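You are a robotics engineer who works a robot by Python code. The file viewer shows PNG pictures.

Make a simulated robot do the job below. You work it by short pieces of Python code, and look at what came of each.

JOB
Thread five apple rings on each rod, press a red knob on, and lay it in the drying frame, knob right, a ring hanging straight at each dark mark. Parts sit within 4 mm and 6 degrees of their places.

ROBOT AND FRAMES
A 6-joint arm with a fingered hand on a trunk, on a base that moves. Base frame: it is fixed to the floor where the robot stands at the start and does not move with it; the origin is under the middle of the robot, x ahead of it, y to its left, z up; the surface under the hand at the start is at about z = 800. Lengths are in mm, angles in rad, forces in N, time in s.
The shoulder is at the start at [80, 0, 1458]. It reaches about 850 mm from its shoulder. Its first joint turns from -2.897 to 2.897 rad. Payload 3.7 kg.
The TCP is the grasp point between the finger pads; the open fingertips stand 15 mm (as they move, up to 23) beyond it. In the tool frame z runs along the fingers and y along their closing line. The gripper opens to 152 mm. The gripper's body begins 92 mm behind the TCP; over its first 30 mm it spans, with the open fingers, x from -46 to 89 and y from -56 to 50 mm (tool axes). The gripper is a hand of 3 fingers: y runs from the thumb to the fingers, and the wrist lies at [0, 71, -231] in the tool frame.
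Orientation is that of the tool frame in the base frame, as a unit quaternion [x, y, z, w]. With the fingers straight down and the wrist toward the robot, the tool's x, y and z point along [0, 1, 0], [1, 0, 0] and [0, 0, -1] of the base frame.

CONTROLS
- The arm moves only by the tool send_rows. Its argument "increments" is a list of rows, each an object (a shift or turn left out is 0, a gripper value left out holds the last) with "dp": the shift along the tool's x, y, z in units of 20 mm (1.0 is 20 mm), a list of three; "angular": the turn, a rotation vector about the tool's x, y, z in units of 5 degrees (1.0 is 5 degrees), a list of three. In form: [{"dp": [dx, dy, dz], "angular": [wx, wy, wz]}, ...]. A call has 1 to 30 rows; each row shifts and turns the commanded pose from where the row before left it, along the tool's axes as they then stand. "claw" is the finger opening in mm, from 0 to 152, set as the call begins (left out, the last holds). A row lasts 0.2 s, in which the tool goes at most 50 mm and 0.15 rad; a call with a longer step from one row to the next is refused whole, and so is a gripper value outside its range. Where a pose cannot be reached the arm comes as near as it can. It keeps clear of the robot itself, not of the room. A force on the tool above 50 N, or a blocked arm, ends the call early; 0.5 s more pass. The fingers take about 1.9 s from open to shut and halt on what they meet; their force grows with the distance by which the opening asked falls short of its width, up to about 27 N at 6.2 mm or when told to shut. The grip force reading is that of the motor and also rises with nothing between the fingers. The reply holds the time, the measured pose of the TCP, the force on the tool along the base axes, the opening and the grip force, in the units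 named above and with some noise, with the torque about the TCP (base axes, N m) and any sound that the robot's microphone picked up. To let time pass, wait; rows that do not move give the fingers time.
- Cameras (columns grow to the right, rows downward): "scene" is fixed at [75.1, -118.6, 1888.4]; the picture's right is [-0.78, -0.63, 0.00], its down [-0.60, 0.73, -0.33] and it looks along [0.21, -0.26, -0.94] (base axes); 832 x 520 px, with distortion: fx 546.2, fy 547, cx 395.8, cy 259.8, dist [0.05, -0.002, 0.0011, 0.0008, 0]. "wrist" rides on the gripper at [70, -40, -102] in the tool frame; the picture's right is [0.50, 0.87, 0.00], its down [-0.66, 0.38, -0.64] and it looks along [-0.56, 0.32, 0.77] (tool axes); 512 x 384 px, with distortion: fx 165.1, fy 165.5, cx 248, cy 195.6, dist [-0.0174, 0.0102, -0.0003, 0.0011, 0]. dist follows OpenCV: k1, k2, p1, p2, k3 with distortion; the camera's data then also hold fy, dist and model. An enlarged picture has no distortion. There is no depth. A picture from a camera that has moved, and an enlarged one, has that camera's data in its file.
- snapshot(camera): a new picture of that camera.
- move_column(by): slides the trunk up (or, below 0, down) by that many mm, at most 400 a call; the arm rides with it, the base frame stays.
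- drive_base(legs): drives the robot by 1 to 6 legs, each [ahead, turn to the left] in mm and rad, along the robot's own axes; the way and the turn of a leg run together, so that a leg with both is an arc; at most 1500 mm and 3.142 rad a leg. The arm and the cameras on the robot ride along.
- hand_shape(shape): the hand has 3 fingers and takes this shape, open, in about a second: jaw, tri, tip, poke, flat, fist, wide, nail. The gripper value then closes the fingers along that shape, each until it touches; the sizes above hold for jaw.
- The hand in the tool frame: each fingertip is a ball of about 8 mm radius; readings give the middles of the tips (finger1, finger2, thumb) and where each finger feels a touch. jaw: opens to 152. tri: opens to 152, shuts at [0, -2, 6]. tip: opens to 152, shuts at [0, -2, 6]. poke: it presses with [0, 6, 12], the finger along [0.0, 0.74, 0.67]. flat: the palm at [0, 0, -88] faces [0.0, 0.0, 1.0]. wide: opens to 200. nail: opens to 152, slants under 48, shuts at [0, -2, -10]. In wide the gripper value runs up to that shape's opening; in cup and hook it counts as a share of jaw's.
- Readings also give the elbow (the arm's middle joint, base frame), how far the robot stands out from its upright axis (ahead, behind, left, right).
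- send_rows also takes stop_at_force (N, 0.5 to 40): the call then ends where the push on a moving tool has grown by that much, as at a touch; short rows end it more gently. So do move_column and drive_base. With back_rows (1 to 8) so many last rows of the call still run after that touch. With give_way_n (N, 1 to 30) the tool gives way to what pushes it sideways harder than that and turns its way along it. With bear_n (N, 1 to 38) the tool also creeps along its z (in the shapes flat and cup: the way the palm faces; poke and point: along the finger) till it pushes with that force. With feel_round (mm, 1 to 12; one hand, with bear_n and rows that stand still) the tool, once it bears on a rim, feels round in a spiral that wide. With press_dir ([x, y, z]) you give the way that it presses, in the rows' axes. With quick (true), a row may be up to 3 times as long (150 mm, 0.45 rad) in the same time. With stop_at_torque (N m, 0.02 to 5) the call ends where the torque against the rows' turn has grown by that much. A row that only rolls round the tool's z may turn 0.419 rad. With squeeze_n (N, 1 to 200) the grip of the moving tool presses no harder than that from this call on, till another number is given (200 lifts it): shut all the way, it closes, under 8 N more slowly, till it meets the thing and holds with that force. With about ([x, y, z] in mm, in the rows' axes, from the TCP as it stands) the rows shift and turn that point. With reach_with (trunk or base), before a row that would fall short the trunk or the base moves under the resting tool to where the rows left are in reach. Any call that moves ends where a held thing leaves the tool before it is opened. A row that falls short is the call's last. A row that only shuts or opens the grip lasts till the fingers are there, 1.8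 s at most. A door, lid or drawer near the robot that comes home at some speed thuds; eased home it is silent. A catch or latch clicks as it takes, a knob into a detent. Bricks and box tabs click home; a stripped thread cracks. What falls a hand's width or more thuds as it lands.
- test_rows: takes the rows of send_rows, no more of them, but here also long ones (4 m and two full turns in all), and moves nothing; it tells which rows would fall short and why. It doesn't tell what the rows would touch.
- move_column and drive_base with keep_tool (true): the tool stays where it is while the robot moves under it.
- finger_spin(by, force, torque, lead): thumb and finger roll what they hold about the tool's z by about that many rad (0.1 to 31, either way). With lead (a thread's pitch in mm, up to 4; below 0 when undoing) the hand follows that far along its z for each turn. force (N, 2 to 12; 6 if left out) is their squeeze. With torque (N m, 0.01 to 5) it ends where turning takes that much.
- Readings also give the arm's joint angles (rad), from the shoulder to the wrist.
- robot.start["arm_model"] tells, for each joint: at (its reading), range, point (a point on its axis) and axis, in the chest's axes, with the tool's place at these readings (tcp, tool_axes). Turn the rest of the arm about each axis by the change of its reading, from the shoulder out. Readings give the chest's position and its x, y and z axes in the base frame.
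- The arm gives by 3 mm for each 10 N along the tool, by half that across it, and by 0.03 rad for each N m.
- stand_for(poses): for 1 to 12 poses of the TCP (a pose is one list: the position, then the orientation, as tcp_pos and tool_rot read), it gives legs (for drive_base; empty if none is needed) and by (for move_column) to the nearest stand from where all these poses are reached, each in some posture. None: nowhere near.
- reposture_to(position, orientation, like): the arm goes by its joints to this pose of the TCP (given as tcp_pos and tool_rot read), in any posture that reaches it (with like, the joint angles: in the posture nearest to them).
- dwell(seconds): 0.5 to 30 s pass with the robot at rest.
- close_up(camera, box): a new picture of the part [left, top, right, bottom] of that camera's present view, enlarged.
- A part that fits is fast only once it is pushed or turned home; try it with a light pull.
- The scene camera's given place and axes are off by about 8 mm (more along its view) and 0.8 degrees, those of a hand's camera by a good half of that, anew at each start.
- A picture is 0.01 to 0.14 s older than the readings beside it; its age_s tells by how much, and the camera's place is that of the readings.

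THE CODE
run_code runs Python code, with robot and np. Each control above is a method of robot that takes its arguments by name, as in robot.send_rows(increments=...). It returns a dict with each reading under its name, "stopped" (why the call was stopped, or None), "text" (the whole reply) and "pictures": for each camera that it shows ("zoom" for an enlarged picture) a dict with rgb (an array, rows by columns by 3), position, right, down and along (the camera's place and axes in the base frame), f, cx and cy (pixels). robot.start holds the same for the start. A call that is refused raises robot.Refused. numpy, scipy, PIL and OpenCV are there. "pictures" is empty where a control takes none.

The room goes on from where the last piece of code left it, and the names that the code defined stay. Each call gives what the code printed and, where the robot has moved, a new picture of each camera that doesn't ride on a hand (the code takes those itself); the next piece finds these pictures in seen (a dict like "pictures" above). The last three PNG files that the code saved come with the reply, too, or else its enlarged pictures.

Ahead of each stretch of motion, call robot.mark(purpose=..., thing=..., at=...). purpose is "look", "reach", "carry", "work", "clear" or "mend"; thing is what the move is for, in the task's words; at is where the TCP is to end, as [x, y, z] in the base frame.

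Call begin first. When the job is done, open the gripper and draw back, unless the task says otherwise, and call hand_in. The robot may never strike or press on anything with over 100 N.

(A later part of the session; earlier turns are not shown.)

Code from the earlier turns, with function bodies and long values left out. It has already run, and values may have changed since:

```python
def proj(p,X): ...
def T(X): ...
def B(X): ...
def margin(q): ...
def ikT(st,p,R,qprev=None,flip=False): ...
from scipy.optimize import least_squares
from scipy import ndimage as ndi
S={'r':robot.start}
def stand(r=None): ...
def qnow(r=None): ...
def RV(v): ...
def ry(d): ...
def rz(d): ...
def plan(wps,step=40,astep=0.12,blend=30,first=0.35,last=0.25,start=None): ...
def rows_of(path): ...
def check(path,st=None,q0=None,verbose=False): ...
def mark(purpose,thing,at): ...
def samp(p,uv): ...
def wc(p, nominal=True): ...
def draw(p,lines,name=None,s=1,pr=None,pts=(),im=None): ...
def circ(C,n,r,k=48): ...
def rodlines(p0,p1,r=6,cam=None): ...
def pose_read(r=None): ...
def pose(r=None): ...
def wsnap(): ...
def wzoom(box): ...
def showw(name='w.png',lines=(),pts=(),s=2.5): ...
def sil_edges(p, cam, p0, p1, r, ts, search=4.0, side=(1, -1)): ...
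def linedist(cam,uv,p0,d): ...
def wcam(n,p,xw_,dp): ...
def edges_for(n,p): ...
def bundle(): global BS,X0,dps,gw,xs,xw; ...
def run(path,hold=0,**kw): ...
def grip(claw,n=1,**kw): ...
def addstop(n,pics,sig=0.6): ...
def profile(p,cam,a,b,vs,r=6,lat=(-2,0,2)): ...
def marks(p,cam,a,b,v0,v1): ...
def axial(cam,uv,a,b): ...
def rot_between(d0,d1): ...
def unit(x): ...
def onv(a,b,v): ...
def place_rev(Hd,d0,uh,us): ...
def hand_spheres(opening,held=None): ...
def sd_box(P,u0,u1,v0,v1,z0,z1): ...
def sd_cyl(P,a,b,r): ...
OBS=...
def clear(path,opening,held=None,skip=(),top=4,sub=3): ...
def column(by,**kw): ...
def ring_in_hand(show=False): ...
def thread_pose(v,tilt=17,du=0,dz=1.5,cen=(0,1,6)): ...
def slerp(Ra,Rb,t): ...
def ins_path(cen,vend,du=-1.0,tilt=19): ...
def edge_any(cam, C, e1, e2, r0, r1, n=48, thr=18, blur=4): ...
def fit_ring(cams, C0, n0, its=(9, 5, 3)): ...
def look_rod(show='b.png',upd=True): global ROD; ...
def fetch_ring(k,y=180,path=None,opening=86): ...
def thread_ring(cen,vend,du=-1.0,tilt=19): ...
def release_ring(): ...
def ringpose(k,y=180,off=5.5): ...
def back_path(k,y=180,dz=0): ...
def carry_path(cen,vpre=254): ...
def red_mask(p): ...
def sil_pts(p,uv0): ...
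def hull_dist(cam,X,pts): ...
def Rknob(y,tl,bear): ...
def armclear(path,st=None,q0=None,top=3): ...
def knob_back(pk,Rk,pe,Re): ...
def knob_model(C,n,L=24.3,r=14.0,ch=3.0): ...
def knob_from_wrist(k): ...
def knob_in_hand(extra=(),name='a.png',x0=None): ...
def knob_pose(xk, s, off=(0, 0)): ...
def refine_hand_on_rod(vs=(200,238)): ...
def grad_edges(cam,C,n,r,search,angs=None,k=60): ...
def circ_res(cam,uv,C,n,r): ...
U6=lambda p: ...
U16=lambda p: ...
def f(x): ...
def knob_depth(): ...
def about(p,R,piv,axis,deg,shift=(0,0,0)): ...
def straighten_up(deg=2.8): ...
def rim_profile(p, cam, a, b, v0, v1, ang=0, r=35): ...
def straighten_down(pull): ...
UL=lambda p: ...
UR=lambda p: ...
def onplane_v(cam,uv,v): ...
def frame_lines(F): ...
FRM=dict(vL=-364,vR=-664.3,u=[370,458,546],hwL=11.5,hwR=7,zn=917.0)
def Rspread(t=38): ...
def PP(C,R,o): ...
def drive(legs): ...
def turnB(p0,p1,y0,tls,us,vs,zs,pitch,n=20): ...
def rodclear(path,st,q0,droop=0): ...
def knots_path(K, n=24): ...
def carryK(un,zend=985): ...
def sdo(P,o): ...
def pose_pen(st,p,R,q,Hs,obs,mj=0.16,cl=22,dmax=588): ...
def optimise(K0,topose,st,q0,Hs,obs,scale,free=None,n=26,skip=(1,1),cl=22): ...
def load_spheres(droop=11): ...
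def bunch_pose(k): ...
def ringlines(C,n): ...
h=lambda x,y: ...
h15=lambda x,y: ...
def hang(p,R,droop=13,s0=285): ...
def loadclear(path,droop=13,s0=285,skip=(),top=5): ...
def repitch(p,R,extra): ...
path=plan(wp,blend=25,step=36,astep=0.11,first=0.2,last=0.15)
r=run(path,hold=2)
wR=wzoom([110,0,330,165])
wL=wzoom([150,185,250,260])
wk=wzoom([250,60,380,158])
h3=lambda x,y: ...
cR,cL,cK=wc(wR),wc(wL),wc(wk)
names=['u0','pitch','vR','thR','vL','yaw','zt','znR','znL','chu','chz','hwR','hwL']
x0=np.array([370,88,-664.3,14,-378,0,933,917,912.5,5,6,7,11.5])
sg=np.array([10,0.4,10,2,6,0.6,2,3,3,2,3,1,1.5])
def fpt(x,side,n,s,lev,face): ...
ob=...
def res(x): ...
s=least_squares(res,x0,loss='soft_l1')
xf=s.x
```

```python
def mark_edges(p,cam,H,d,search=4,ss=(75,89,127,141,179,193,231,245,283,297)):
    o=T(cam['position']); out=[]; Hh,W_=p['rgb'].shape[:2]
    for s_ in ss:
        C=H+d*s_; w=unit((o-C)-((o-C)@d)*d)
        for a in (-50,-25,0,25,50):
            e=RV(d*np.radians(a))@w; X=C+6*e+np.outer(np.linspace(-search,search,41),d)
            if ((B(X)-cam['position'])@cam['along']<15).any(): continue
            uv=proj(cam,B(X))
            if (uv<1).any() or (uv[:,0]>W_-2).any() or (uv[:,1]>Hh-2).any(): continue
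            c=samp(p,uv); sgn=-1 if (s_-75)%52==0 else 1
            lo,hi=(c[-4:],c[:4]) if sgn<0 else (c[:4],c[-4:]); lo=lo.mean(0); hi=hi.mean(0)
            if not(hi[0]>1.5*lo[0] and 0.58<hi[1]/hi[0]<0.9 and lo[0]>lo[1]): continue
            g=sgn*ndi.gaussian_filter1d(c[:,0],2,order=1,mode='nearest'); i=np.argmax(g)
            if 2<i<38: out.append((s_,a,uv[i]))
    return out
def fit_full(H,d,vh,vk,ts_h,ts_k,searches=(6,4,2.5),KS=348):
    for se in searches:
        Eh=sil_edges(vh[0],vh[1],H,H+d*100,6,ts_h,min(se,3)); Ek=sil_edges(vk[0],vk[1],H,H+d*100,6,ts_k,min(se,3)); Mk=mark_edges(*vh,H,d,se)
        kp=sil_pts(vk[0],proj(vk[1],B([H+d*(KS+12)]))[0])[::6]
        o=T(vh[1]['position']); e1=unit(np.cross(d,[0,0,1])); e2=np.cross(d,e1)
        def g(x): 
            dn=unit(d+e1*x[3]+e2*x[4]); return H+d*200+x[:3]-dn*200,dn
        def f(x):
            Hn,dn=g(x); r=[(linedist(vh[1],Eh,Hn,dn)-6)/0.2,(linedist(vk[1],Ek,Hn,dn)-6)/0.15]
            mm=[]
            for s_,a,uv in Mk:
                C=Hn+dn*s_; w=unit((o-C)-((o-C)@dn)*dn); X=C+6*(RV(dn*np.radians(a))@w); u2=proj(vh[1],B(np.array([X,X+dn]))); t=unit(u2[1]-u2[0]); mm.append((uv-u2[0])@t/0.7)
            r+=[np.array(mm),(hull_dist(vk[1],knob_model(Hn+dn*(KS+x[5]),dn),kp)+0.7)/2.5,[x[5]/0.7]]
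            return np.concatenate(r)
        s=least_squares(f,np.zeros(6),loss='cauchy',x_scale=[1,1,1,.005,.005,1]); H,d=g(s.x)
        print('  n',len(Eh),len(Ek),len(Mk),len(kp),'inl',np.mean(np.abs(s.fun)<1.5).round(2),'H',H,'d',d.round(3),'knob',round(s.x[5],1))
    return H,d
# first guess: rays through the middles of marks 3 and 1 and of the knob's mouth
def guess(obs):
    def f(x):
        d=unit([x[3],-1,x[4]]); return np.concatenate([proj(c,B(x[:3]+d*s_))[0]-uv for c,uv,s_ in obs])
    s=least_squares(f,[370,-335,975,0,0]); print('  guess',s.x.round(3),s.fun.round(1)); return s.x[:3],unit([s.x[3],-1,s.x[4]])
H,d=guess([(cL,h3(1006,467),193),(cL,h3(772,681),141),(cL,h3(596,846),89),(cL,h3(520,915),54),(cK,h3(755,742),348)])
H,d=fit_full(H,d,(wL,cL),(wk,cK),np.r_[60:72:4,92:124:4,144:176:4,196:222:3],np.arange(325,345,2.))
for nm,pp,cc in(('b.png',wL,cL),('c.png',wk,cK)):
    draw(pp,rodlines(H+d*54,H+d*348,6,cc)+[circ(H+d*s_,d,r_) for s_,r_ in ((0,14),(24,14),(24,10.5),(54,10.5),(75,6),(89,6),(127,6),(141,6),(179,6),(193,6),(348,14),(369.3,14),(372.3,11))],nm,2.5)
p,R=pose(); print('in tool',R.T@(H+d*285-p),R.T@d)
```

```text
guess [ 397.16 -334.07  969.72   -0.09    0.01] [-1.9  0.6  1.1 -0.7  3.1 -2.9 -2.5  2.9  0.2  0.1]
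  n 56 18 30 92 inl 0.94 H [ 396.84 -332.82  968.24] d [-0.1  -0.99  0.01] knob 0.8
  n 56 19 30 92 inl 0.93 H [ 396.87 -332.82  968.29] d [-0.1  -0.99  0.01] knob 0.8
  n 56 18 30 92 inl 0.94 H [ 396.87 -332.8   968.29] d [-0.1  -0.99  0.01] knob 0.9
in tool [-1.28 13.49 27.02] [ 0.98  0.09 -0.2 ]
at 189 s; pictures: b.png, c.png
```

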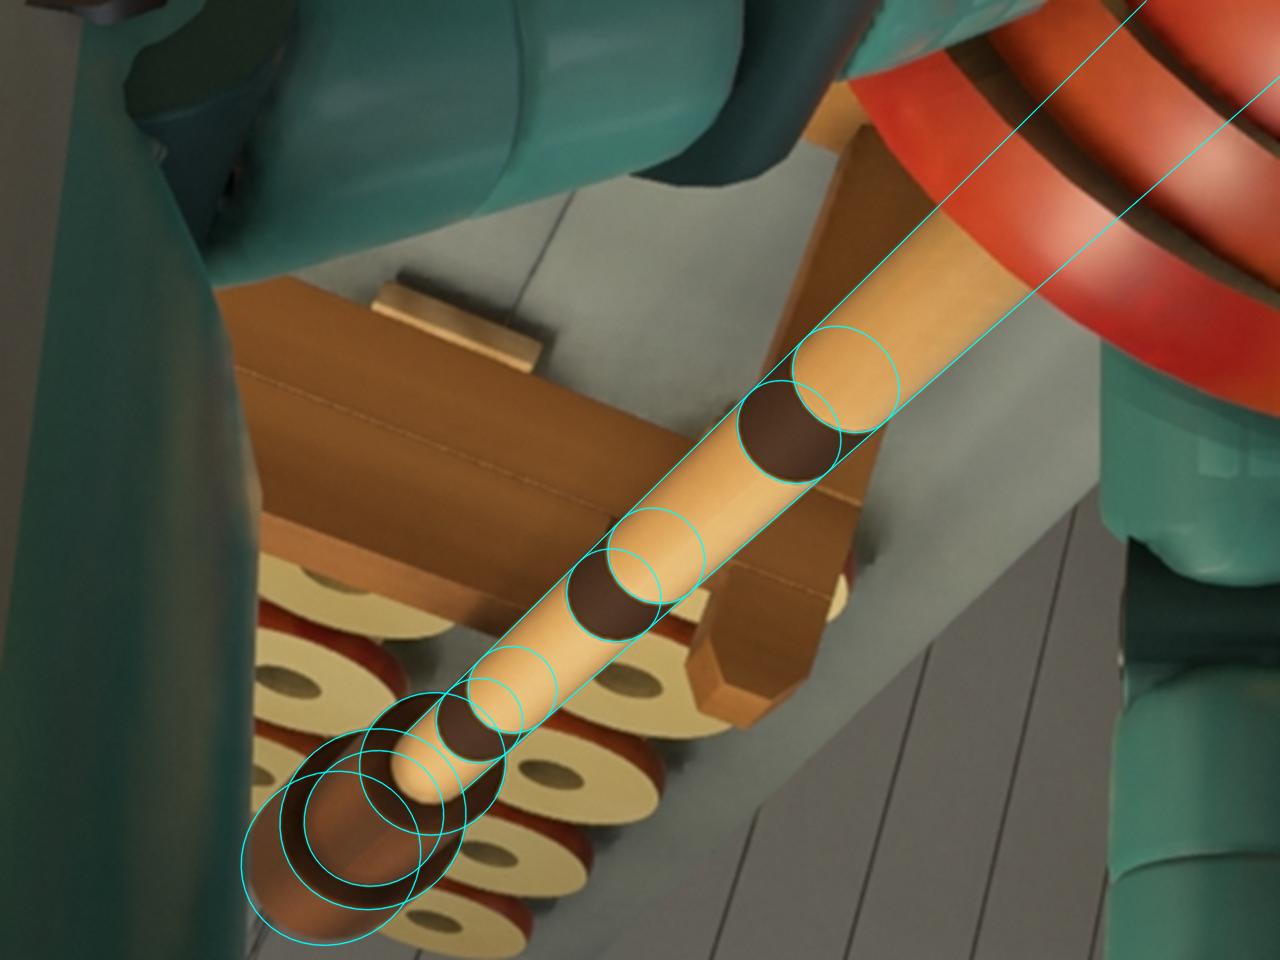

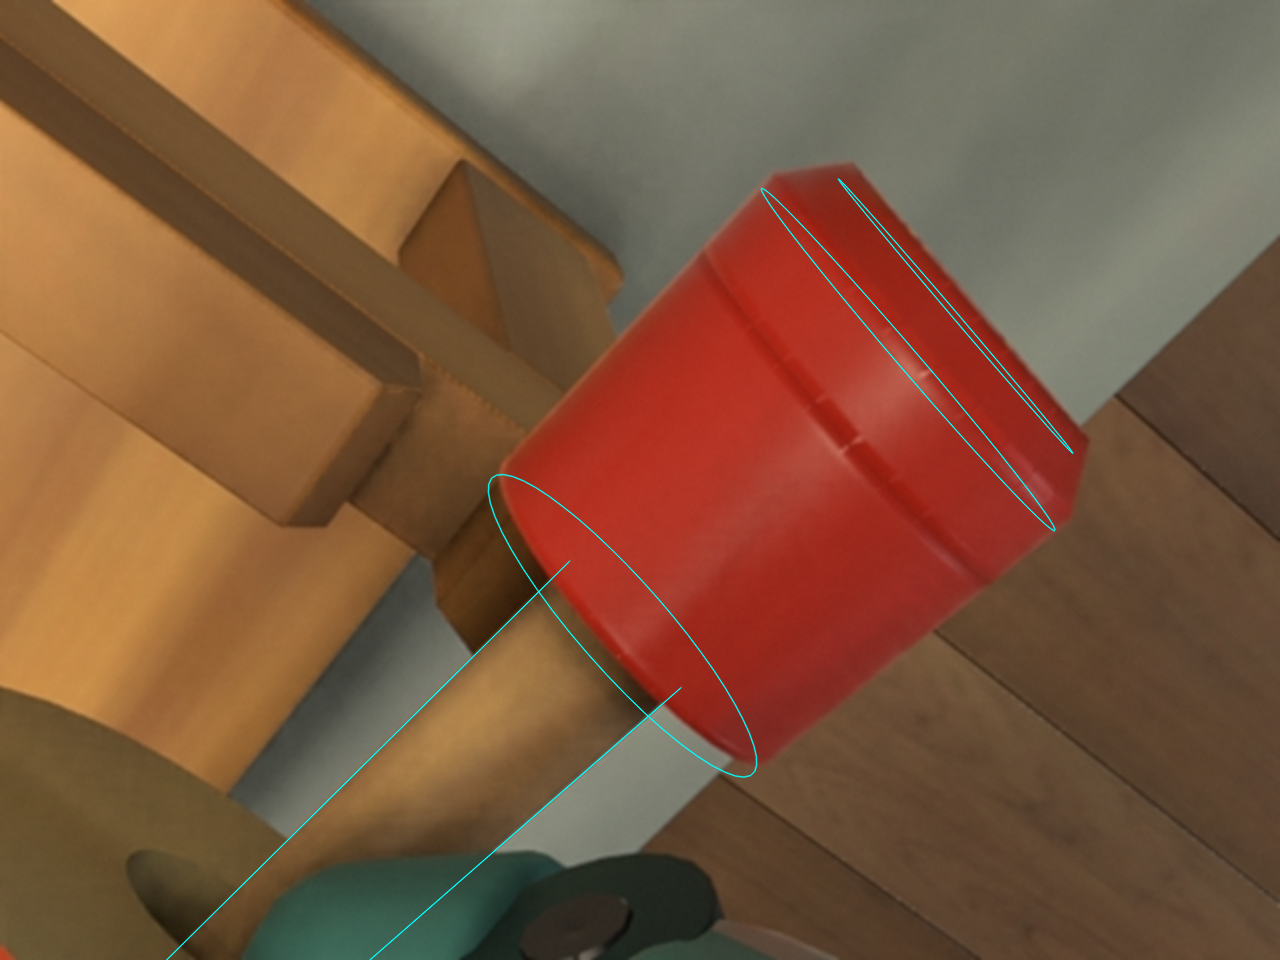

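```python
def rod_goal(H,d,Hg,dg):
    p,R=pose(); Q=rot_between(d,unit(dg)); return np.array(Hg)+Q@(p-H),Q@R
p,R=pose(); HT=(R.T@(H-p),R.T@d)
g=rod_goal(H,d,[368.3,-331.1,925.2+19],[-0.001,-1,0.006])
path=plan([g],step=14,astep=0.04,first=0.4,last=0.2); check(path); clear(path,48)
mark('carry','rod with five rings into the front notches',g[0]-[0,0,19])
r=run(path,hold=2,stop_at_force=8)
S['w']=wsnap()
wR=wzoom([110,0,330,165]); wL=wzoom([150,185,250,260]); wk=wzoom([250,60,380,158])
cR,cL,cK=wc(wR),wc(wL),wc(wk)
p,R=pose(); H,d=p+R@HT[0],R@HT[1]
H,d=fit_full(H,d,(wL,cL),(wk,cK),np.r_[60:72:4,92:124:4,144:176:4,196:222:3],np.arange(325,345,2.),KS=349)
def frame_lines2(x):
    L=[]
    for side in 'LR':
        for face in (0,1):
            L.append([fpt(x,side,n,s_,lev,face) for n in range(3) for s_,lev in ((-1,'t'),(-1,'c'),(-1,'f'),(1,'f'),(1,'c'),(1,'t'))])
    return L
draw(wL,frame_lines2(xf),'b.png',2.5); draw(wR,frame_lines2(xf),'a.png',2.5)
```

```text
rows 5 margin 0.13 at (1, [76, 31, 83, 47, -107, 122]) elbow z 1142 min elbow bend 1.37 max dq 0.04 end q [  76.   31.   78.   47. -107.  115.]
  clear [('railR', (22.4, 4, 0)), ('bottles', (52.2, 2, 21)), ('table', (150.7, 4, 0)), ('card', (181.6, 4, 15))]
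t 191.4 p [ 380.77 -620.88  973.  ] z [ 0.04  0.19 -0.98] y [-0.99 -0.08 -0.06] F [-1.04 -0.12 -1.5 ] M [-0.08 -0.02  0.01] gap 43.2 grip 12.0 stopped None
   mean force: [-0.05, -0.09, -2.08] | touch: [[22.9, 15.6, 6.2], [-21.8, 16.2, 5.5], -]
   err [0.79 1.3  0.17] [ 0.24  0.08 -0.04]
  n 56 19 30 103 inl 0.83 H [ 368.97 -330.44  943.91] d [-0.   -1.    0.01] knob 0.1
  n 56 18 30 103 inl 0.9 H [ 369.18 -330.64  944.31] d [-0.   -1.    0.01] knob -0.1
  n 56 18 30 103 inl 0.9 H [ 369.15 -330.58  944.26] d [-0.   -1.    0.01] knob -0.0
at 194 s; pictures: scene, b.png, a.png
```

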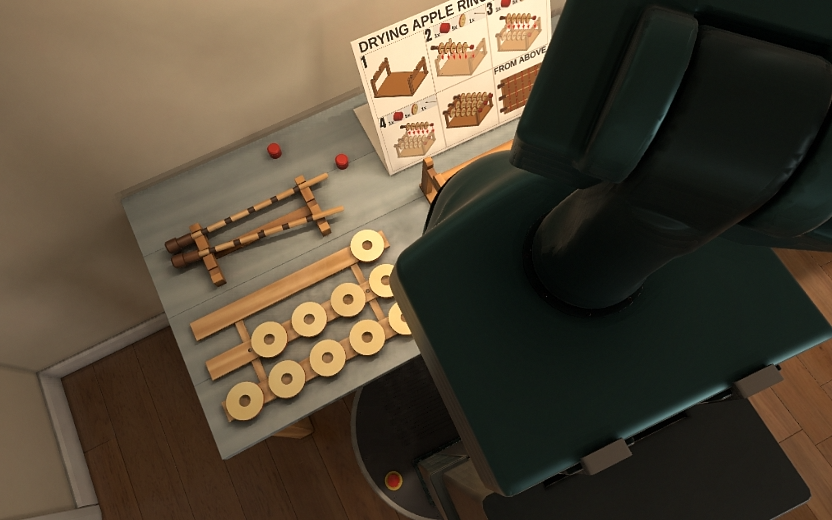

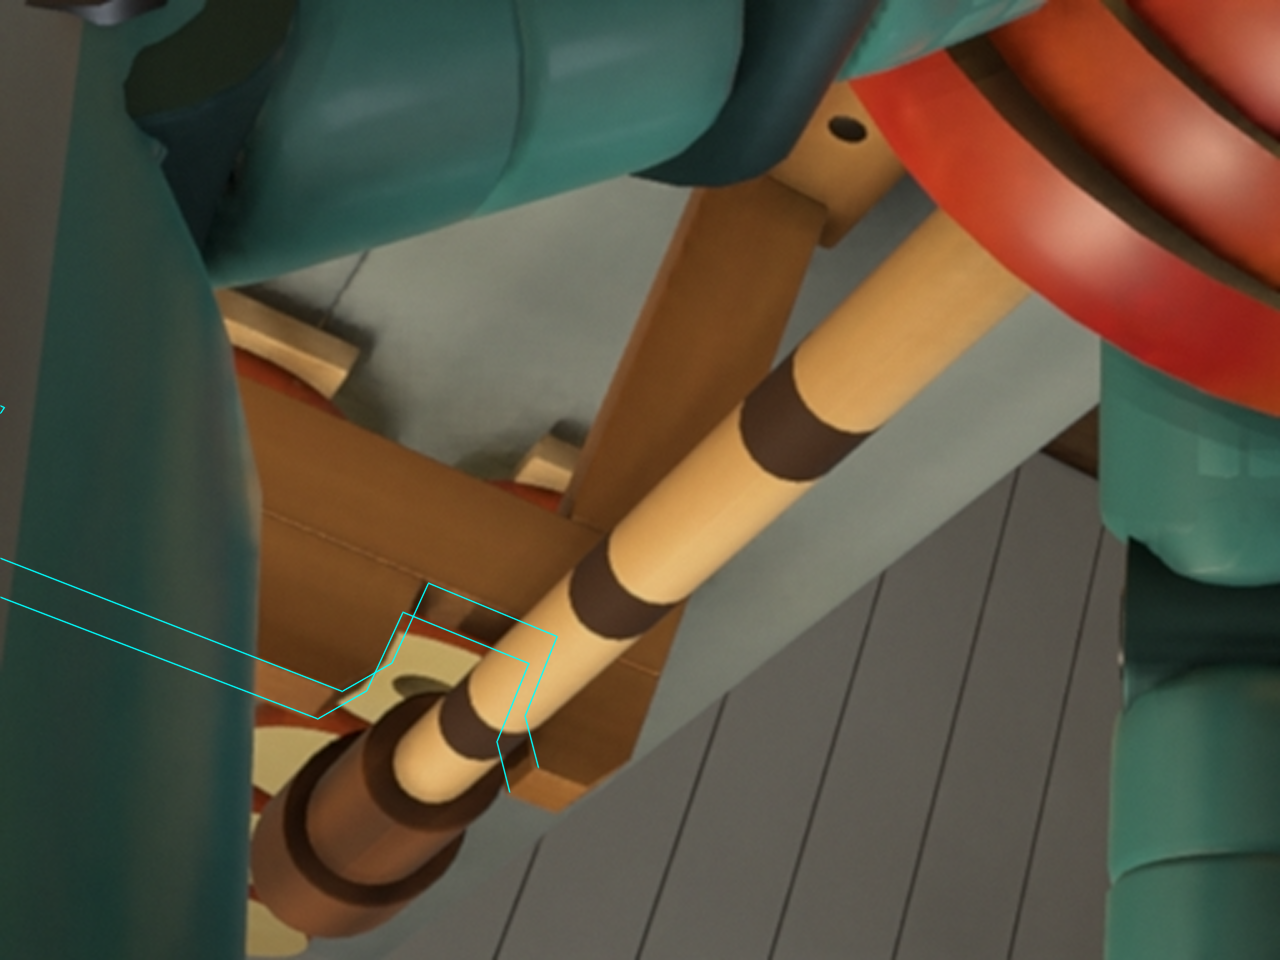

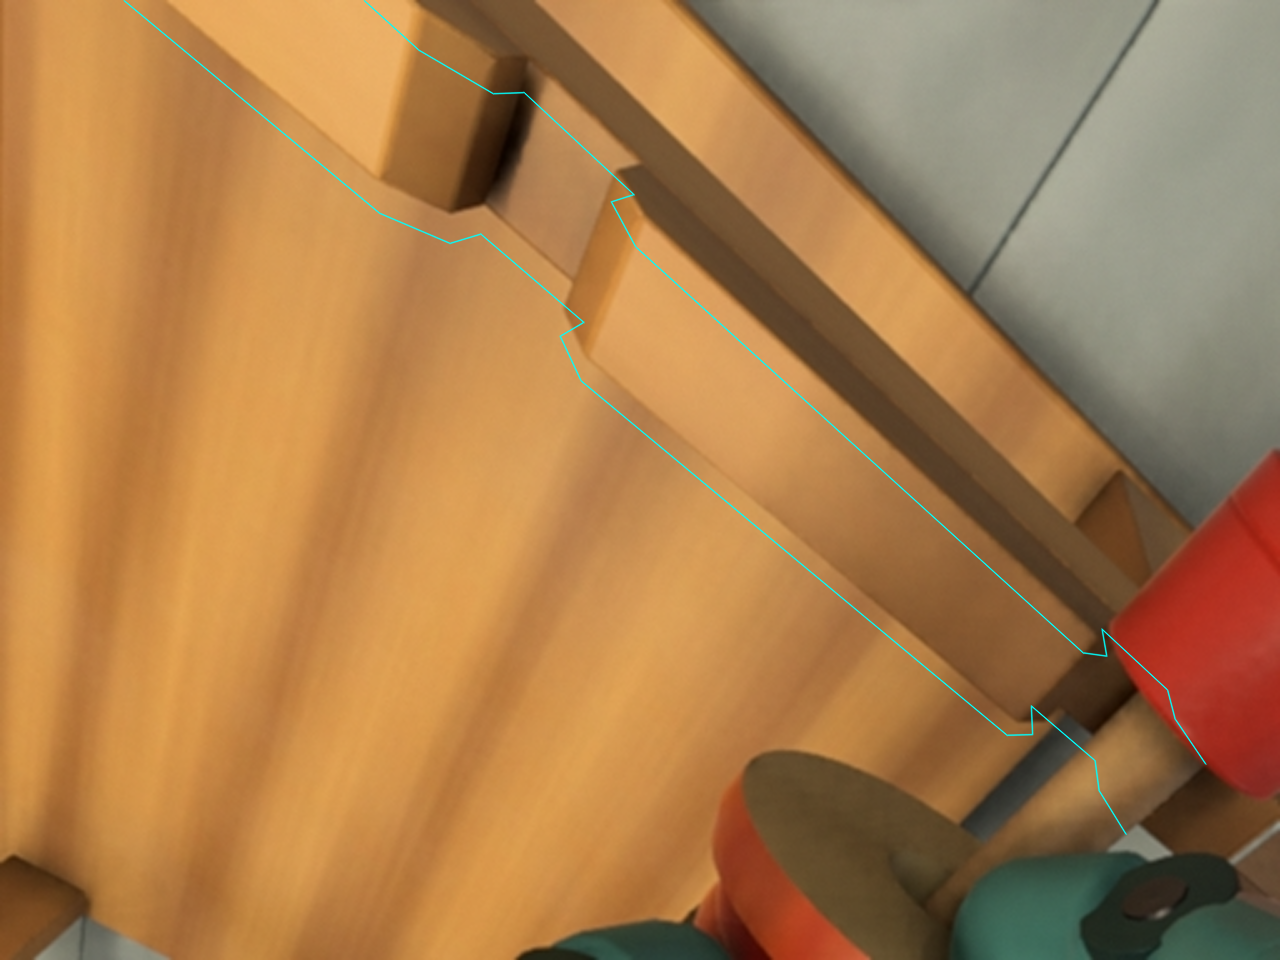

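```python
h25=lambda x,y:((x+0.5)/2.5-0.5,(y+0.5)/2.5-0.5)
ob1=[(c,h3(*uv),k) for c,uv,k in ob if uv!=(417,602)]
ob2=[(cR,h25(*uv),k) for uv,k in [((380,177),('R',1,1,'t',0)),((451,212),('R',1,1,'c',0)),((485,203),('R',1,1,'f',0)),((528,58),('R',1,1,'f',1)),((497,60),('R',1,1,'c',1)),((565,309),('R',1,-1,'c',0)),((619,170),('R',1,-1,'c',1)),((589,357),('R',1,-1,'t',0)),((644,219),('R',1,-1,'t',1)),((641,163),('R',1,-1,'f',1)),((1019,720),('R',0,1,'t',0))]]
ob2+=[(cL,h25(*uv),k) for uv,k in [((428,580),('L',0,1,'f',0)),((538,766),('L',0,-1,'t',0)),((508,791),('L',0,-1,'t',1)),((318,718),('L',0,1,'t',1))]]
def res(y):
    x=y[:13]; sh=y[13:16]
    return np.concatenate([(proj(c,B(fpt(x,*k)+sh))[0]-uv) for c,uv,k in ob1]+[(proj(c,B(fpt(x,*k)))[0]-uv) for c,uv,k in ob2]+[(x-x0)/sg,sh/[1.5,3,0.7]])
s=least_squares(res,np.r_[xf,0,0,0],loss='soft_l1'); xf=s.x[:13]
print({n:round(float(v),2) for n,v in zip(names,xf)},s.x[13:]); print(np.round(s.fun[:2*(len(ob1)+len(ob2))].reshape(-1,2),1).tolist())
NR=(fpt(xf,'R',0,1,'f',0.5)+fpt(xf,'R',0,-1,'f',0.5))/2; NL=(fpt(xf,'L',0,1,'f',0.5)+fpt(xf,'L',0,-1,'f',0.5))/2; print(NR,NL)
print(H,d.round(4),H+d*337,pose(),pose_read(S['r'])[0])
```

```text
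{'u0': 368.23, 'pitch': 88.17, 'vR': -663.16, 'thR': 13.53, 'vL': -376.3, 'yaw': -0.08, 'zt': 936.41, 'znR': 919.87, 'znL': 915.33, 'chu': 4.99, 'chz': 6.92, 'hwR': 6.79, 'hwL': 10.96} [-0.32  2.72 -0.66]
[[-0.8, 0.5], [0.2, 0.6], [0.2, 0.3], [-1.7, 1.8], [-0.3, -0.2], [0.6, -1.1], [-0.3, -0.3], [0.3, -1.2], [0.4, 0.6], [0.3, 0.2], [1.0, -0.2], [0.3, -0.7], [-1.8, -0.1], [0.5, -0.8], [1.5, 0.8], [-0.9, 0.1], [0.1, 0.5], [0.6, -0.3], [-0.9, -0.6], [-0.1, 1.9], [-0.5, 0.3], [-2.2, -1.5], [1.7, 0.2], [-0.5, 0.1], [-0.2, 0.9], [0.5, 0.2], [-0.2, 0.6], [0.4, 0.1], [-0.2, -1.1], [0.2, 0.2], [-0.4, 0.2], [-0.7, -0.9], [-0.3, -1.2], [0.2, 0.7], [-0.1, -0.2], [0.5, -0.1], [0.4, 0.1], [0.8, -0.1], [-0.3, -0.5]]
[ 368.22 -669.93  919.87] [ 368.65 -369.54  915.33]
[ 369.15 -330.58  944.26] [-0.   -1.    0.01] [ 368.03 -667.58  945.96] (array([ 380.77, -620.88,  973.  ]), array([[ 0.09, -0.99,  0.04],
       [-0.98, -0.08,  0.19],
       [-0.19, -0.06, -0.98]])) [ 381.56 -620.95  972.7 ]
at 194 s; pictures: none, as the robot has not moved
```

```python
p,R=pose(); HT=(R.T@(H-p),R.T@d)
path=plan([(p+[-0.2,-3.0,-4],R),(p+[-0.2,-3.1,-21.5],R)],step=5,blend=2,first=0.6,last=0.4)
mark('carry','rod with five rings into the front notches',path[-1][0])
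r=run(path,hold=2,stop_at_force=4.5)
S['w']=wsnap()
wR=wzoom([110,0,330,165]); wL=wzoom([150,185,250,260]); wk=wzoom([250,60,380,158])
cR,cL,cK=wc(wR),wc(wL),wc(wk)
p,R=pose(); H,d=p+R@HT[0],R@HT[1]
H,d=fit_full(H,d,(wL,cL),(wk,cK),np.r_[60:72:4,92:124:4,144:176:4,196:222:3],np.arange(315,326,2.),KS=349)
draw(wL,frame_lines2(xf),'b.png',2.5); draw(wk,frame_lines2(xf),'a.png',2.5)
```

```text
t 195.6 p [ 380.62 -623.8   951.78] z [ 0.04  0.19 -0.98] y [-0.99 -0.08 -0.06] F [-0.43  0.25  0.1 ] M [-0.01 -0.04 -0.01] gap 43.2 grip 12.2 stopped None
   mean force: [0.09, 0.31, -0.28] | touch: [[22.9, 16.0, 6.3], [-22.4, 16.1, 4.7], -]
   err [0.15 0.53 0.8 ] [ 0.01  0.01 -0.05]
  n 56 6 29 91 inl 0.9 H [ 369.46 -332.08  924.94] d [-0. -1. -0.] knob 0.5
  n 56 4 30 91 inl 0.95 H [ 369.55 -332.31  925.21] d [-0. -1. -0.] knob 0.3
  n 56 5 30 91 inl 0.95 H [ 369.55 -332.34  925.22] d [-0. -1. -0.] knob 0.3
at 198 s; pictures: scene, b.png, a.png
```

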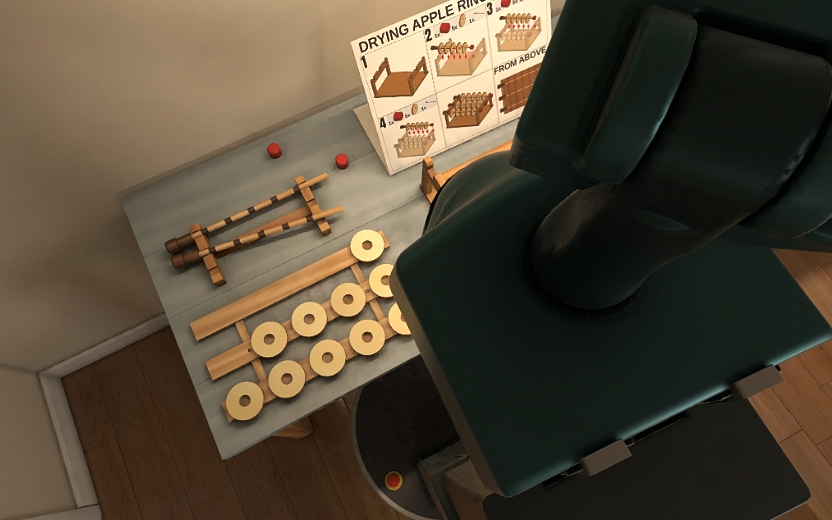

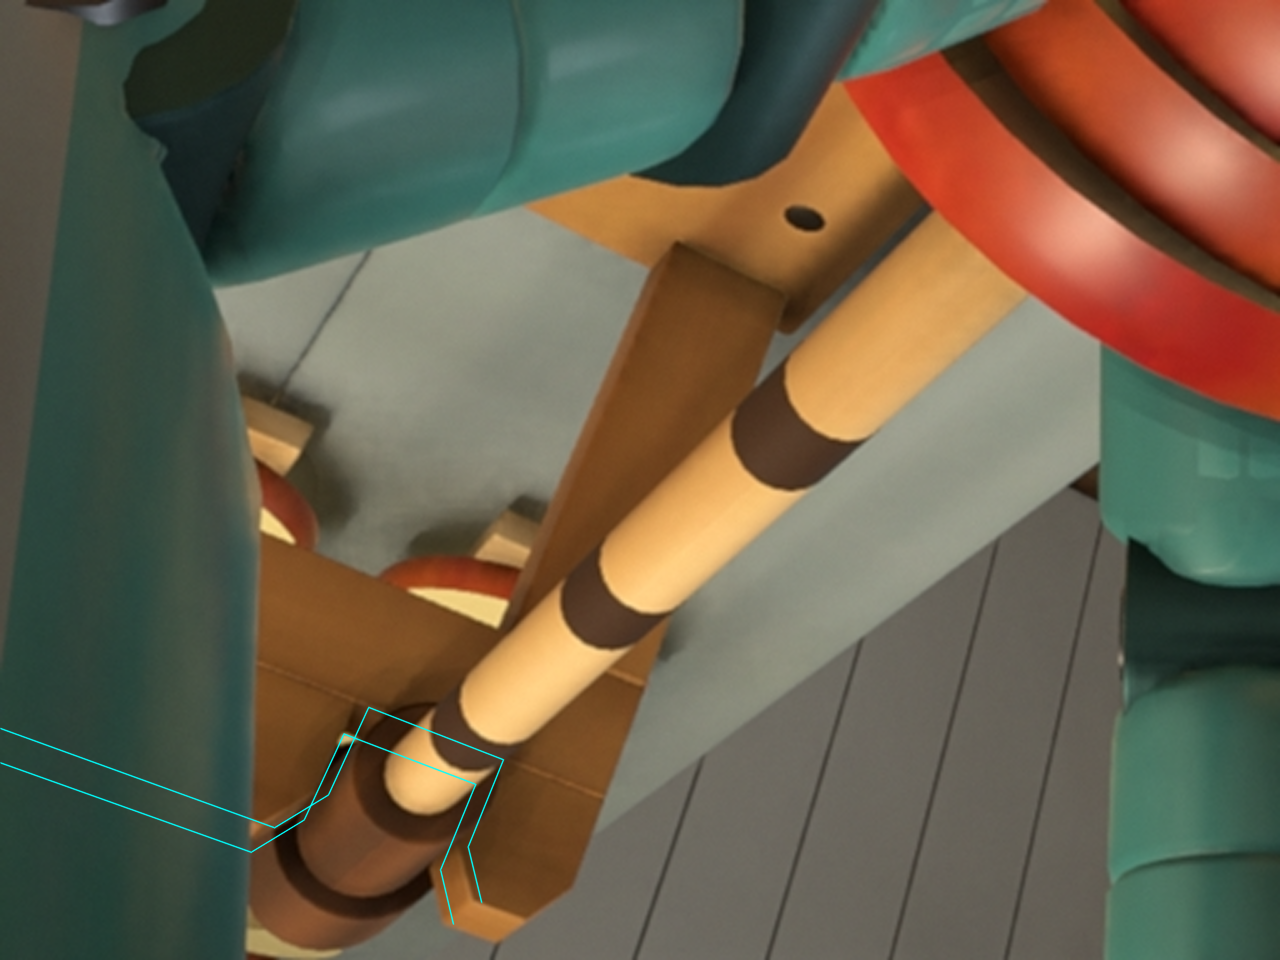

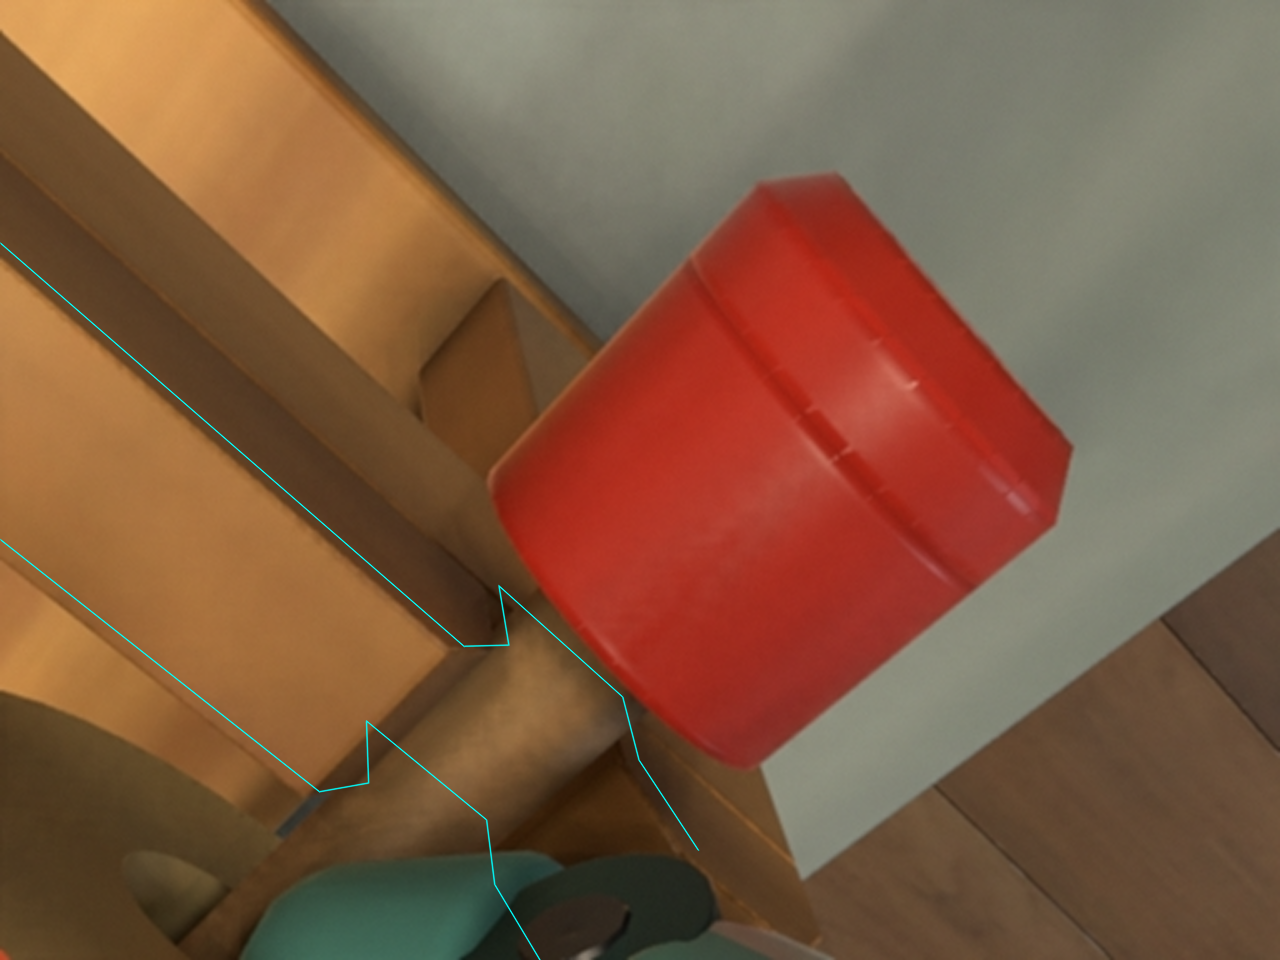

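```python
print(PP)
OBS['railL']=('b',340,577,-376,-362.5,800.8,936); OBS['railR']=('b',340,577,-676.5,-663,800.8,936)
AX=925.5; HV=-332.7
def spread_pose(C,lean=38,roll=0,el=18,yaw=0):
    # C: ring centre; the two fingertips stand el degrees over the ring's level diameter
    xx=41*np.cos(np.radians(el)); rho=xx/np.cos(np.radians(30)); Q=rz(yaw)@ry(roll); R=Q@Rspread(lean)
    return np.array(C)+Q@[0,0,41*np.sin(np.radians(el))]-R@[0,rho/2,6],R
q0=qnow(); st=stand()
for lean in (30,38,44):
  for u,roll in ((368.4,0),(368.4,-10),(456.6,10),(544.7,10)):
    out=[]
    for v in (-638,-600,-519,-415):
        p_,R_=spread_pose([u,v,AX-5],lean,roll); q=ikT(st,p_,R_,np.radians([70,30,80,0,-70,30]))
        out.append(None if q is None else (np.degrees(q).round().astype(int).tolist(),round(float(margin(q)),2)))
    print(lean,u,roll,out)
```

```text
<function PP at 0x7f92df703100>
30 368.4 0 [([56, 2, 104, -41, -47, -137], 0.61), ([52, -3, 110, -45, -50, -134], 0.65), ([39, -14, 119, -54, -59, -124], 0.48), ([11, -23, 126, -67, -81, -107], 0.37)]
30 368.4 -10 [([62, -1, 106, -32, -41, -137], 0.62), ([58, -7, 112, -36, -43, -132], 0.61), ([46, -18, 122, -48, -50, -119], 0.44), ([15, -29, 129, -66, -74, -97], 0.32)]
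30 456.6 10 [([40, 15, 86, -58, -58, -128], 0.77), ([36, 10, 92, -60, -63, -127], 0.78), ([24, 3, 102, -64, -74, -123], 0.72), ([5, -2, 108, -70, -91, -117], 0.42)]
30 544.7 10 [([33, 28, 66, -65, -61, -116], 0.94), ([28, 23, 73, -65, -66, -117], 0.85), ([18, 17, 83, -67, -77, -116], 0.66), ([3, 12, 90, -70, -92, -113], 0.41)]
38 368.4 0 [([54, -2, 103, -56, -40, -123], 0.77), ([49, -7, 108, -60, -44, -120], 0.68), ([34, -17, 117, -69, -57, -110], 0.53), ([3, -24, 121, -77, -86, -99], 0.45)]
38 368.4 -10 [([59, -4, 105, -50, -34, -120], 0.73), ([54, -10, 110, -54, -37, -115], 0.64), ([40, -21, 119, -66, -49, -102], 0.49), ([4, -29, 123, -77, -82, -86], 0.41)]
38 456.6 10 [([38, 11, 86, -70, -54, -118], 0.94), ([33, 7, 91, -71, -59, -118], 0.95), ([21, 0, 100, -74, -71, -115], 0.76), ([0, -4, 104, -78, -91, -111], 0.42)]
38 544.7 10 [([30, 25, 66, -76, -60, -108], 0.97), ([26, 21, 72, -75, -64, -109], 0.88), ([15, 14, 81, -76, -75, -110], 0.69), ([0, 11, 86, -78, -91, -107], 0.42)]
44 368.4 0 [([52, -4, 101, -71, -37, -109], 0.81), ([47, -9, 106, -73, -42, -107], 0.72), ([31, -18, 113, -80, -57, -100], 0.59), ([-2, -24, 117, -84, -90, -93], 0.44)]
44 368.4 -10 [([56, -6, 103, -68, -32, -102], 0.77), ([52, -12, 108, -72, -36, -98], 0.69), ([36, -22, 115, -80, -51, -89], 0.55), ([-2, -28, 119, -84, -88, -81], 0.46)]
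44 456.6 10 [([36, 9, 84, -80, -52, -109], 1.09), ([31, 5, 90, -80, -58, -110], 1.0), ([18, -1, 97, -82, -71, -109], 0.77), ([-3, -4, 101, -84, -91, -106], 0.41)]
44 544.7 10 [([29, 23, 64, -85, -59, -100], 0.98), ([24, 19, 70, -84, -64, -102], 0.89), ([13, 13, 79, -83, -75, -104], 0.7), ([-3, 11, 83, -84, -91, -103], 0.42)]
at 198 s; pictures: none, as the robot has not moved
```

```python
p,R=pose()
OBS['rodF0']=('c',[368.5,HV,AX],[368.3,HV-372,AX],6); OBS['knobF0']=('c',[368.3,HV-349,AX],[368.3,HV-373,AX],14); OBS['hF0']=('c',[368.5,HV,AX],[368.5,HV-54,AX],14)
OBS['row']=('c',[368.4,HV-264,AX-5],[368.4,HV-311,AX-5],35)
C1=np.array([368.4,HV-269,AX-5])
ph,Rh=spread_pose(C1+[0,0,42])
up=(p-R[:,2]*26+[0,0,0],R)
mid=((up[0]+ph)/2+[0,0,14],slerp(R,Rh,0.5))
path=plan([up,mid,(ph,Rh)],step=30,astep=0.12,blend=12,first=0.3)
check(path,verbose=True); clear(path[1:],60); clear(path[4:],88); armclear(path)
```

```text
0 [ 381. -624.  952.] [  76.   31.   73.   46. -104.  112.] [ 250. -417. 1143.]
1 [ 380. -625.  960.] [  76.   32.   74.   46. -105.  113.] [ 251. -420. 1145.]
2 [ 380. -629.  977.] [  76.   32.   77.   47. -107.  116.] [ 250. -423. 1147.]
3 [ 379. -628.  981.] [  77.   29.   84.   47. -104.  120.] [ 244. -407. 1135.]
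4 [ 378. -627.  983.] [  78.   25.   90.   46. -100.  124.] [ 240. -391. 1124.]
5 [ 377. -626.  986.] [ 78.  22.  95.  45. -96. 128.] [ 236. -374. 1114.]
6 [ 377. -625.  989.] [ 78.  19. 101.  44. -92. 132.] [ 233. -357. 1106.]
7 [ 376. -625.  992.] [ 78.  16. 105.  41. -87. 135.] [ 230. -339. 1098.]
8 [ 375. -624.  995.] [ 77.  13. 110.  38. -82. 139.] [ 229. -322. 1092.]
9 [ 375. -623.  997.] [ 76.   9. 113.  34. -77. 143.] [ 227. -304. 1086.]
10 [ 374. -622.  999.] [ 75.   6. 116.  30. -71. 148.] [ 226. -286. 1082.]
11 [ 373. -621.  999.] [ 73.   3. 119.  24. -65. 153.] [ 224. -268. 1078.]
12 [ 372. -620.  998.] [ 70.   1. 120.  17. -59. 160.] [ 221. -252. 1076.]
13 [ 372. -620.  997.] [ 67.  -2. 121.   8. -53. 168.] [ 218. -237. 1075.]
14 [ 371. -619.  996.] [ 64.  -4. 121.  -3. -48. 179.] [ 215. -226. 1074.]
15 [ 370. -618.  996.] [ 60.  -5. 121. -16. -45. 192.] [ 212. -218. 1074.]
16 [ 370. -617.  995.] [ 56.  -6. 119. -30. -45. 207.] [ 210. -214. 1074.]
17 [ 369. -616.  994.] [ 52.  -6. 118. -42. -46. 219.] [ 209. -213. 1074.]
18 [ 369. -616.  994.] [ 50.  -6. 117. -49. -48. 226.] [ 210. -214. 1074.]
19 [ 368. -616.  994.] [ 49.  -6. 116. -52. -49. 229.] [ 210. -215. 1074.]
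rows 19 margin -1.00 at (19, [49, -6, 116, -52, -49, 229]) elbow z 1074 min elbow bend 1.28 max dq 0.25 end q [ 49.  -6. 116. -52. -49. 229.]
  clear [('row', (-3.5, 0, 6)), ('railR', (2.6, 0, 0)), ('rodF0', (6.3, 0, 0)), ('knobF0', (12.9, 0, 1))]
  clear [('row', (20.5, 0, 0)), ('railR', (24.2, 0, 0)), ('knobF0', (28.1, 0, 0)), ('rodF0', (33.3, 0, 0))]
  arm [('col', (-9, 17, 2)), ('bottles', (90, 0, 6)), ('railL', (112, 19, 4))]
at 198 s; pictures: none, as the robot has not moved
```

```python
def spread_pose(C,lean=38,roll=0,el=18,yaw=0,k=0):
    xx=41*np.cos(np.radians(el)); rho=xx/np.cos(np.radians(30)); Q=rz(yaw)@ry(roll); R=Q@Rspread(lean)
    return np.array(C)+Q@[0,0,41*np.sin(np.radians(el))]-R@[0,rho/2,6],R@rz(120*k)
p,R=pose()
for k in (1,-1):
    ph,Rh=spread_pose(C1+[0,0,42],k=k)
    up=(p-R[:,2]*26,R); mid=((up[0]+ph)/2+[0,0,14],slerp(R,Rh,0.5))
    path=plan([up,mid,(ph,Rh)],step=30,astep=0.12,blend=12,first=0.3)
    print('k',k,'cam',Rh@[70,-40,-102],'wrist',Rh@[0,71,-231]); qh=check(path)
    if qh is None: continue
    for u,roll in ((368.4,0),(456.6,10),(544.7,10)):
        out=[]; q=qh
        for v in (-638,-600,-519,-415):
            p_,R_=spread_pose([u,v,AX-5],38,roll,k=k); q1=ikT(st,p_,R_,q); q=q if q1 is None else q1
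            out.append(None if q1 is None else (np.degrees(q).round().astype(int).tolist(),round(float(margin(q)),2)))
        print('  ',u,roll,out)
```

```text
k 1 cam [  0.36 126.33  30.74] wrist [ 61.49 114.24 203.89]
rows 25 margin -0.47 at (16, [56, 30, 86, -10, -142, 24]) elbow z 1095 min elbow bend 1.26 max dq 0.16 end q [  50.   14.  106.  -43. -123.  -35.]
   368.4 0 [([53, 17, 93, -39, -113, -29], 0.03), ([49, 12, 100, -40, -117, -28], -0.03), ([40, 2, 113, -41, -125, -22], -0.17), ([22, -8, 123, -38, -136, -6], -0.37)]
   456.6 10 [([40, 32, 65, -44, -116, -15], -0.01), ([36, 27, 73, -45, -121, -16], -0.1), ([27, 18, 87, -45, -131, -13], -0.27), ([13, 12, 97, -41, -142, -1], -0.48)]
   544.7 10 [None, ([30, 44, 42, -38, -114, 0], 0.02), ([22, 33, 62, -37, -126, 1], -0.2), ([10, 26, 74, -33, -138, 10], -0.39)]
k -1 cam [ 69.64  30.79 105.39] wrist [-61.49 114.24 203.89]
rows 12 margin 0.09 at (5, [73, 24, 97, 40, -110, 106]) elbow z 1080 min elbow bend 1.28 max dq 0.13 end q [ 68.   5. 119.  27. -97.  77.]
   368.4 0 [([70, 8, 105, 28, -89, 71], 0.46), ([68, 2, 112, 27, -89, 73], 0.45), ([62, -10, 125, 24, -87, 79], 0.38), ([43, -26, 137, 15, -77, 93], 0.18)]
   456.6 10 [([52, 18, 93, 12, -86, 84], 0.51), ([48, 13, 100, 11, -87, 88], 0.48), ([39, 3, 113, 6, -89, 97], 0.45), ([21, -6, 123, -2, -90, 113], 0.42)]
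   544.7 10 [([43, 28, 77, 8, -78, 92], 0.64), ([39, 23, 85, 7, -81, 95], 0.6), ([30, 15, 98, 2, -85, 105], 0.53), ([15, 7, 108, -5, -88, 118], 0.47)]
at 198 s; pictures: none, as the robot has not moved
```

```python
KS_=-1
p,R=pose()
ph,Rh=spread_pose(C1+[0,0,36],k=KS_)
up=(p-R[:,2]*26,R); mid=((up[0]+ph)/2+[0,0,12],slerp(R,Rh,0.5))
path=plan([up,mid,(ph,Rh)],step=26,astep=0.12,blend=12,first=0.4)
check(path); clear(path[3:],92); armclear(path); print([np.round(x[0]-p).tolist() for x in path[:5]])
t=robot.test_rows(increments=rows_of(path)); print(t['text'])
mark('clear','rod laid in the frame',up[0])
grip(60)
r=run(path[:4],claw=60.)
mark('reach','innermost apple ring',ph)
r=run(plan(path[5:][::2]+[path[-1]],step=26,astep=0.12,blend=12,first=0.6),claw=92.,hold=2)
S['w']=wsnap(); showw(s=3)
```

```text
rows 12 margin 0.10 at (5, [73, 24, 97, 40, -109, 106]) elbow z 1080 min elbow bend 1.28 max dq 0.13 end q [ 68.   5. 118.  27. -96.  76.]
  clear [('row', (21.0, 8, 6)), ('knobF0', (23.9, 0, 0)), ('railR', (25.9, 0, 0)), ('rodF0', (31.5, 0, 0))]
  arm [('col', (2, 12, 0)), ('bottles', (90, 0, 6)), ('railL', (121, 8, 2))]
[[0.0, 0.0, 0.0], [-0.0, -2.0, 9.0], [-1.0, -5.0, 26.0], [-2.0, -3.0, 30.0], [-4.0, -2.0, 34.0]]
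every row is in reach
fingertips at the last pose, as now bent (base frame): [[84.0, -738.0, 1004.0], [73.0, -692.0, 974.0], [112.0, -712.0, 982.0]]
t 201.8 p [ 380.8  -623.44  952.52] z [ 0.04  0.19 -0.98] y [-0.99 -0.09 -0.05] F [0.65 1.26 3.5 ] M [-0.03 -0.    0.01] gap 59.9 grip 0.0 stopped None
   mean force: [0.37, 0.42, 1.28] | touch: [[34.0, 15.6, 15.0], -, -]
   tips [[32.7, 19.4, 5.5], [-33.2, 18.9, 6.1], [-0.1, -38.3, 6.0]]
t 202.9 p [ 378.44 -626.37  982.05] z [ 0.01  0.08 -1.  ] y [-0.99 -0.15 -0.02] F [ 0.54  0.01 -0.2 ] M [0.03 0.02 0.  ] gap 60.0 grip 0.1 stopped None
   err [0.85 2.13 0.61] [-0.03  0.1   0.2 ]
t 205.2 p [ 368.5  -615.73  987.93] z [ 0.   -0.62 -0.79] y [-0.87 -0.39  0.3 ] F [-0.13  0.05 -0.2 ] M [ 0.03 -0.01  0.  ] gap 91.2 grip 0.1 stopped None
   mean force: [-0.01, -0.15, 0.77]
   err [0.3  0.05 0.5 ] [-0.06 -0.22 -0.01]
at 205 s; pictures: scene, w.png
```

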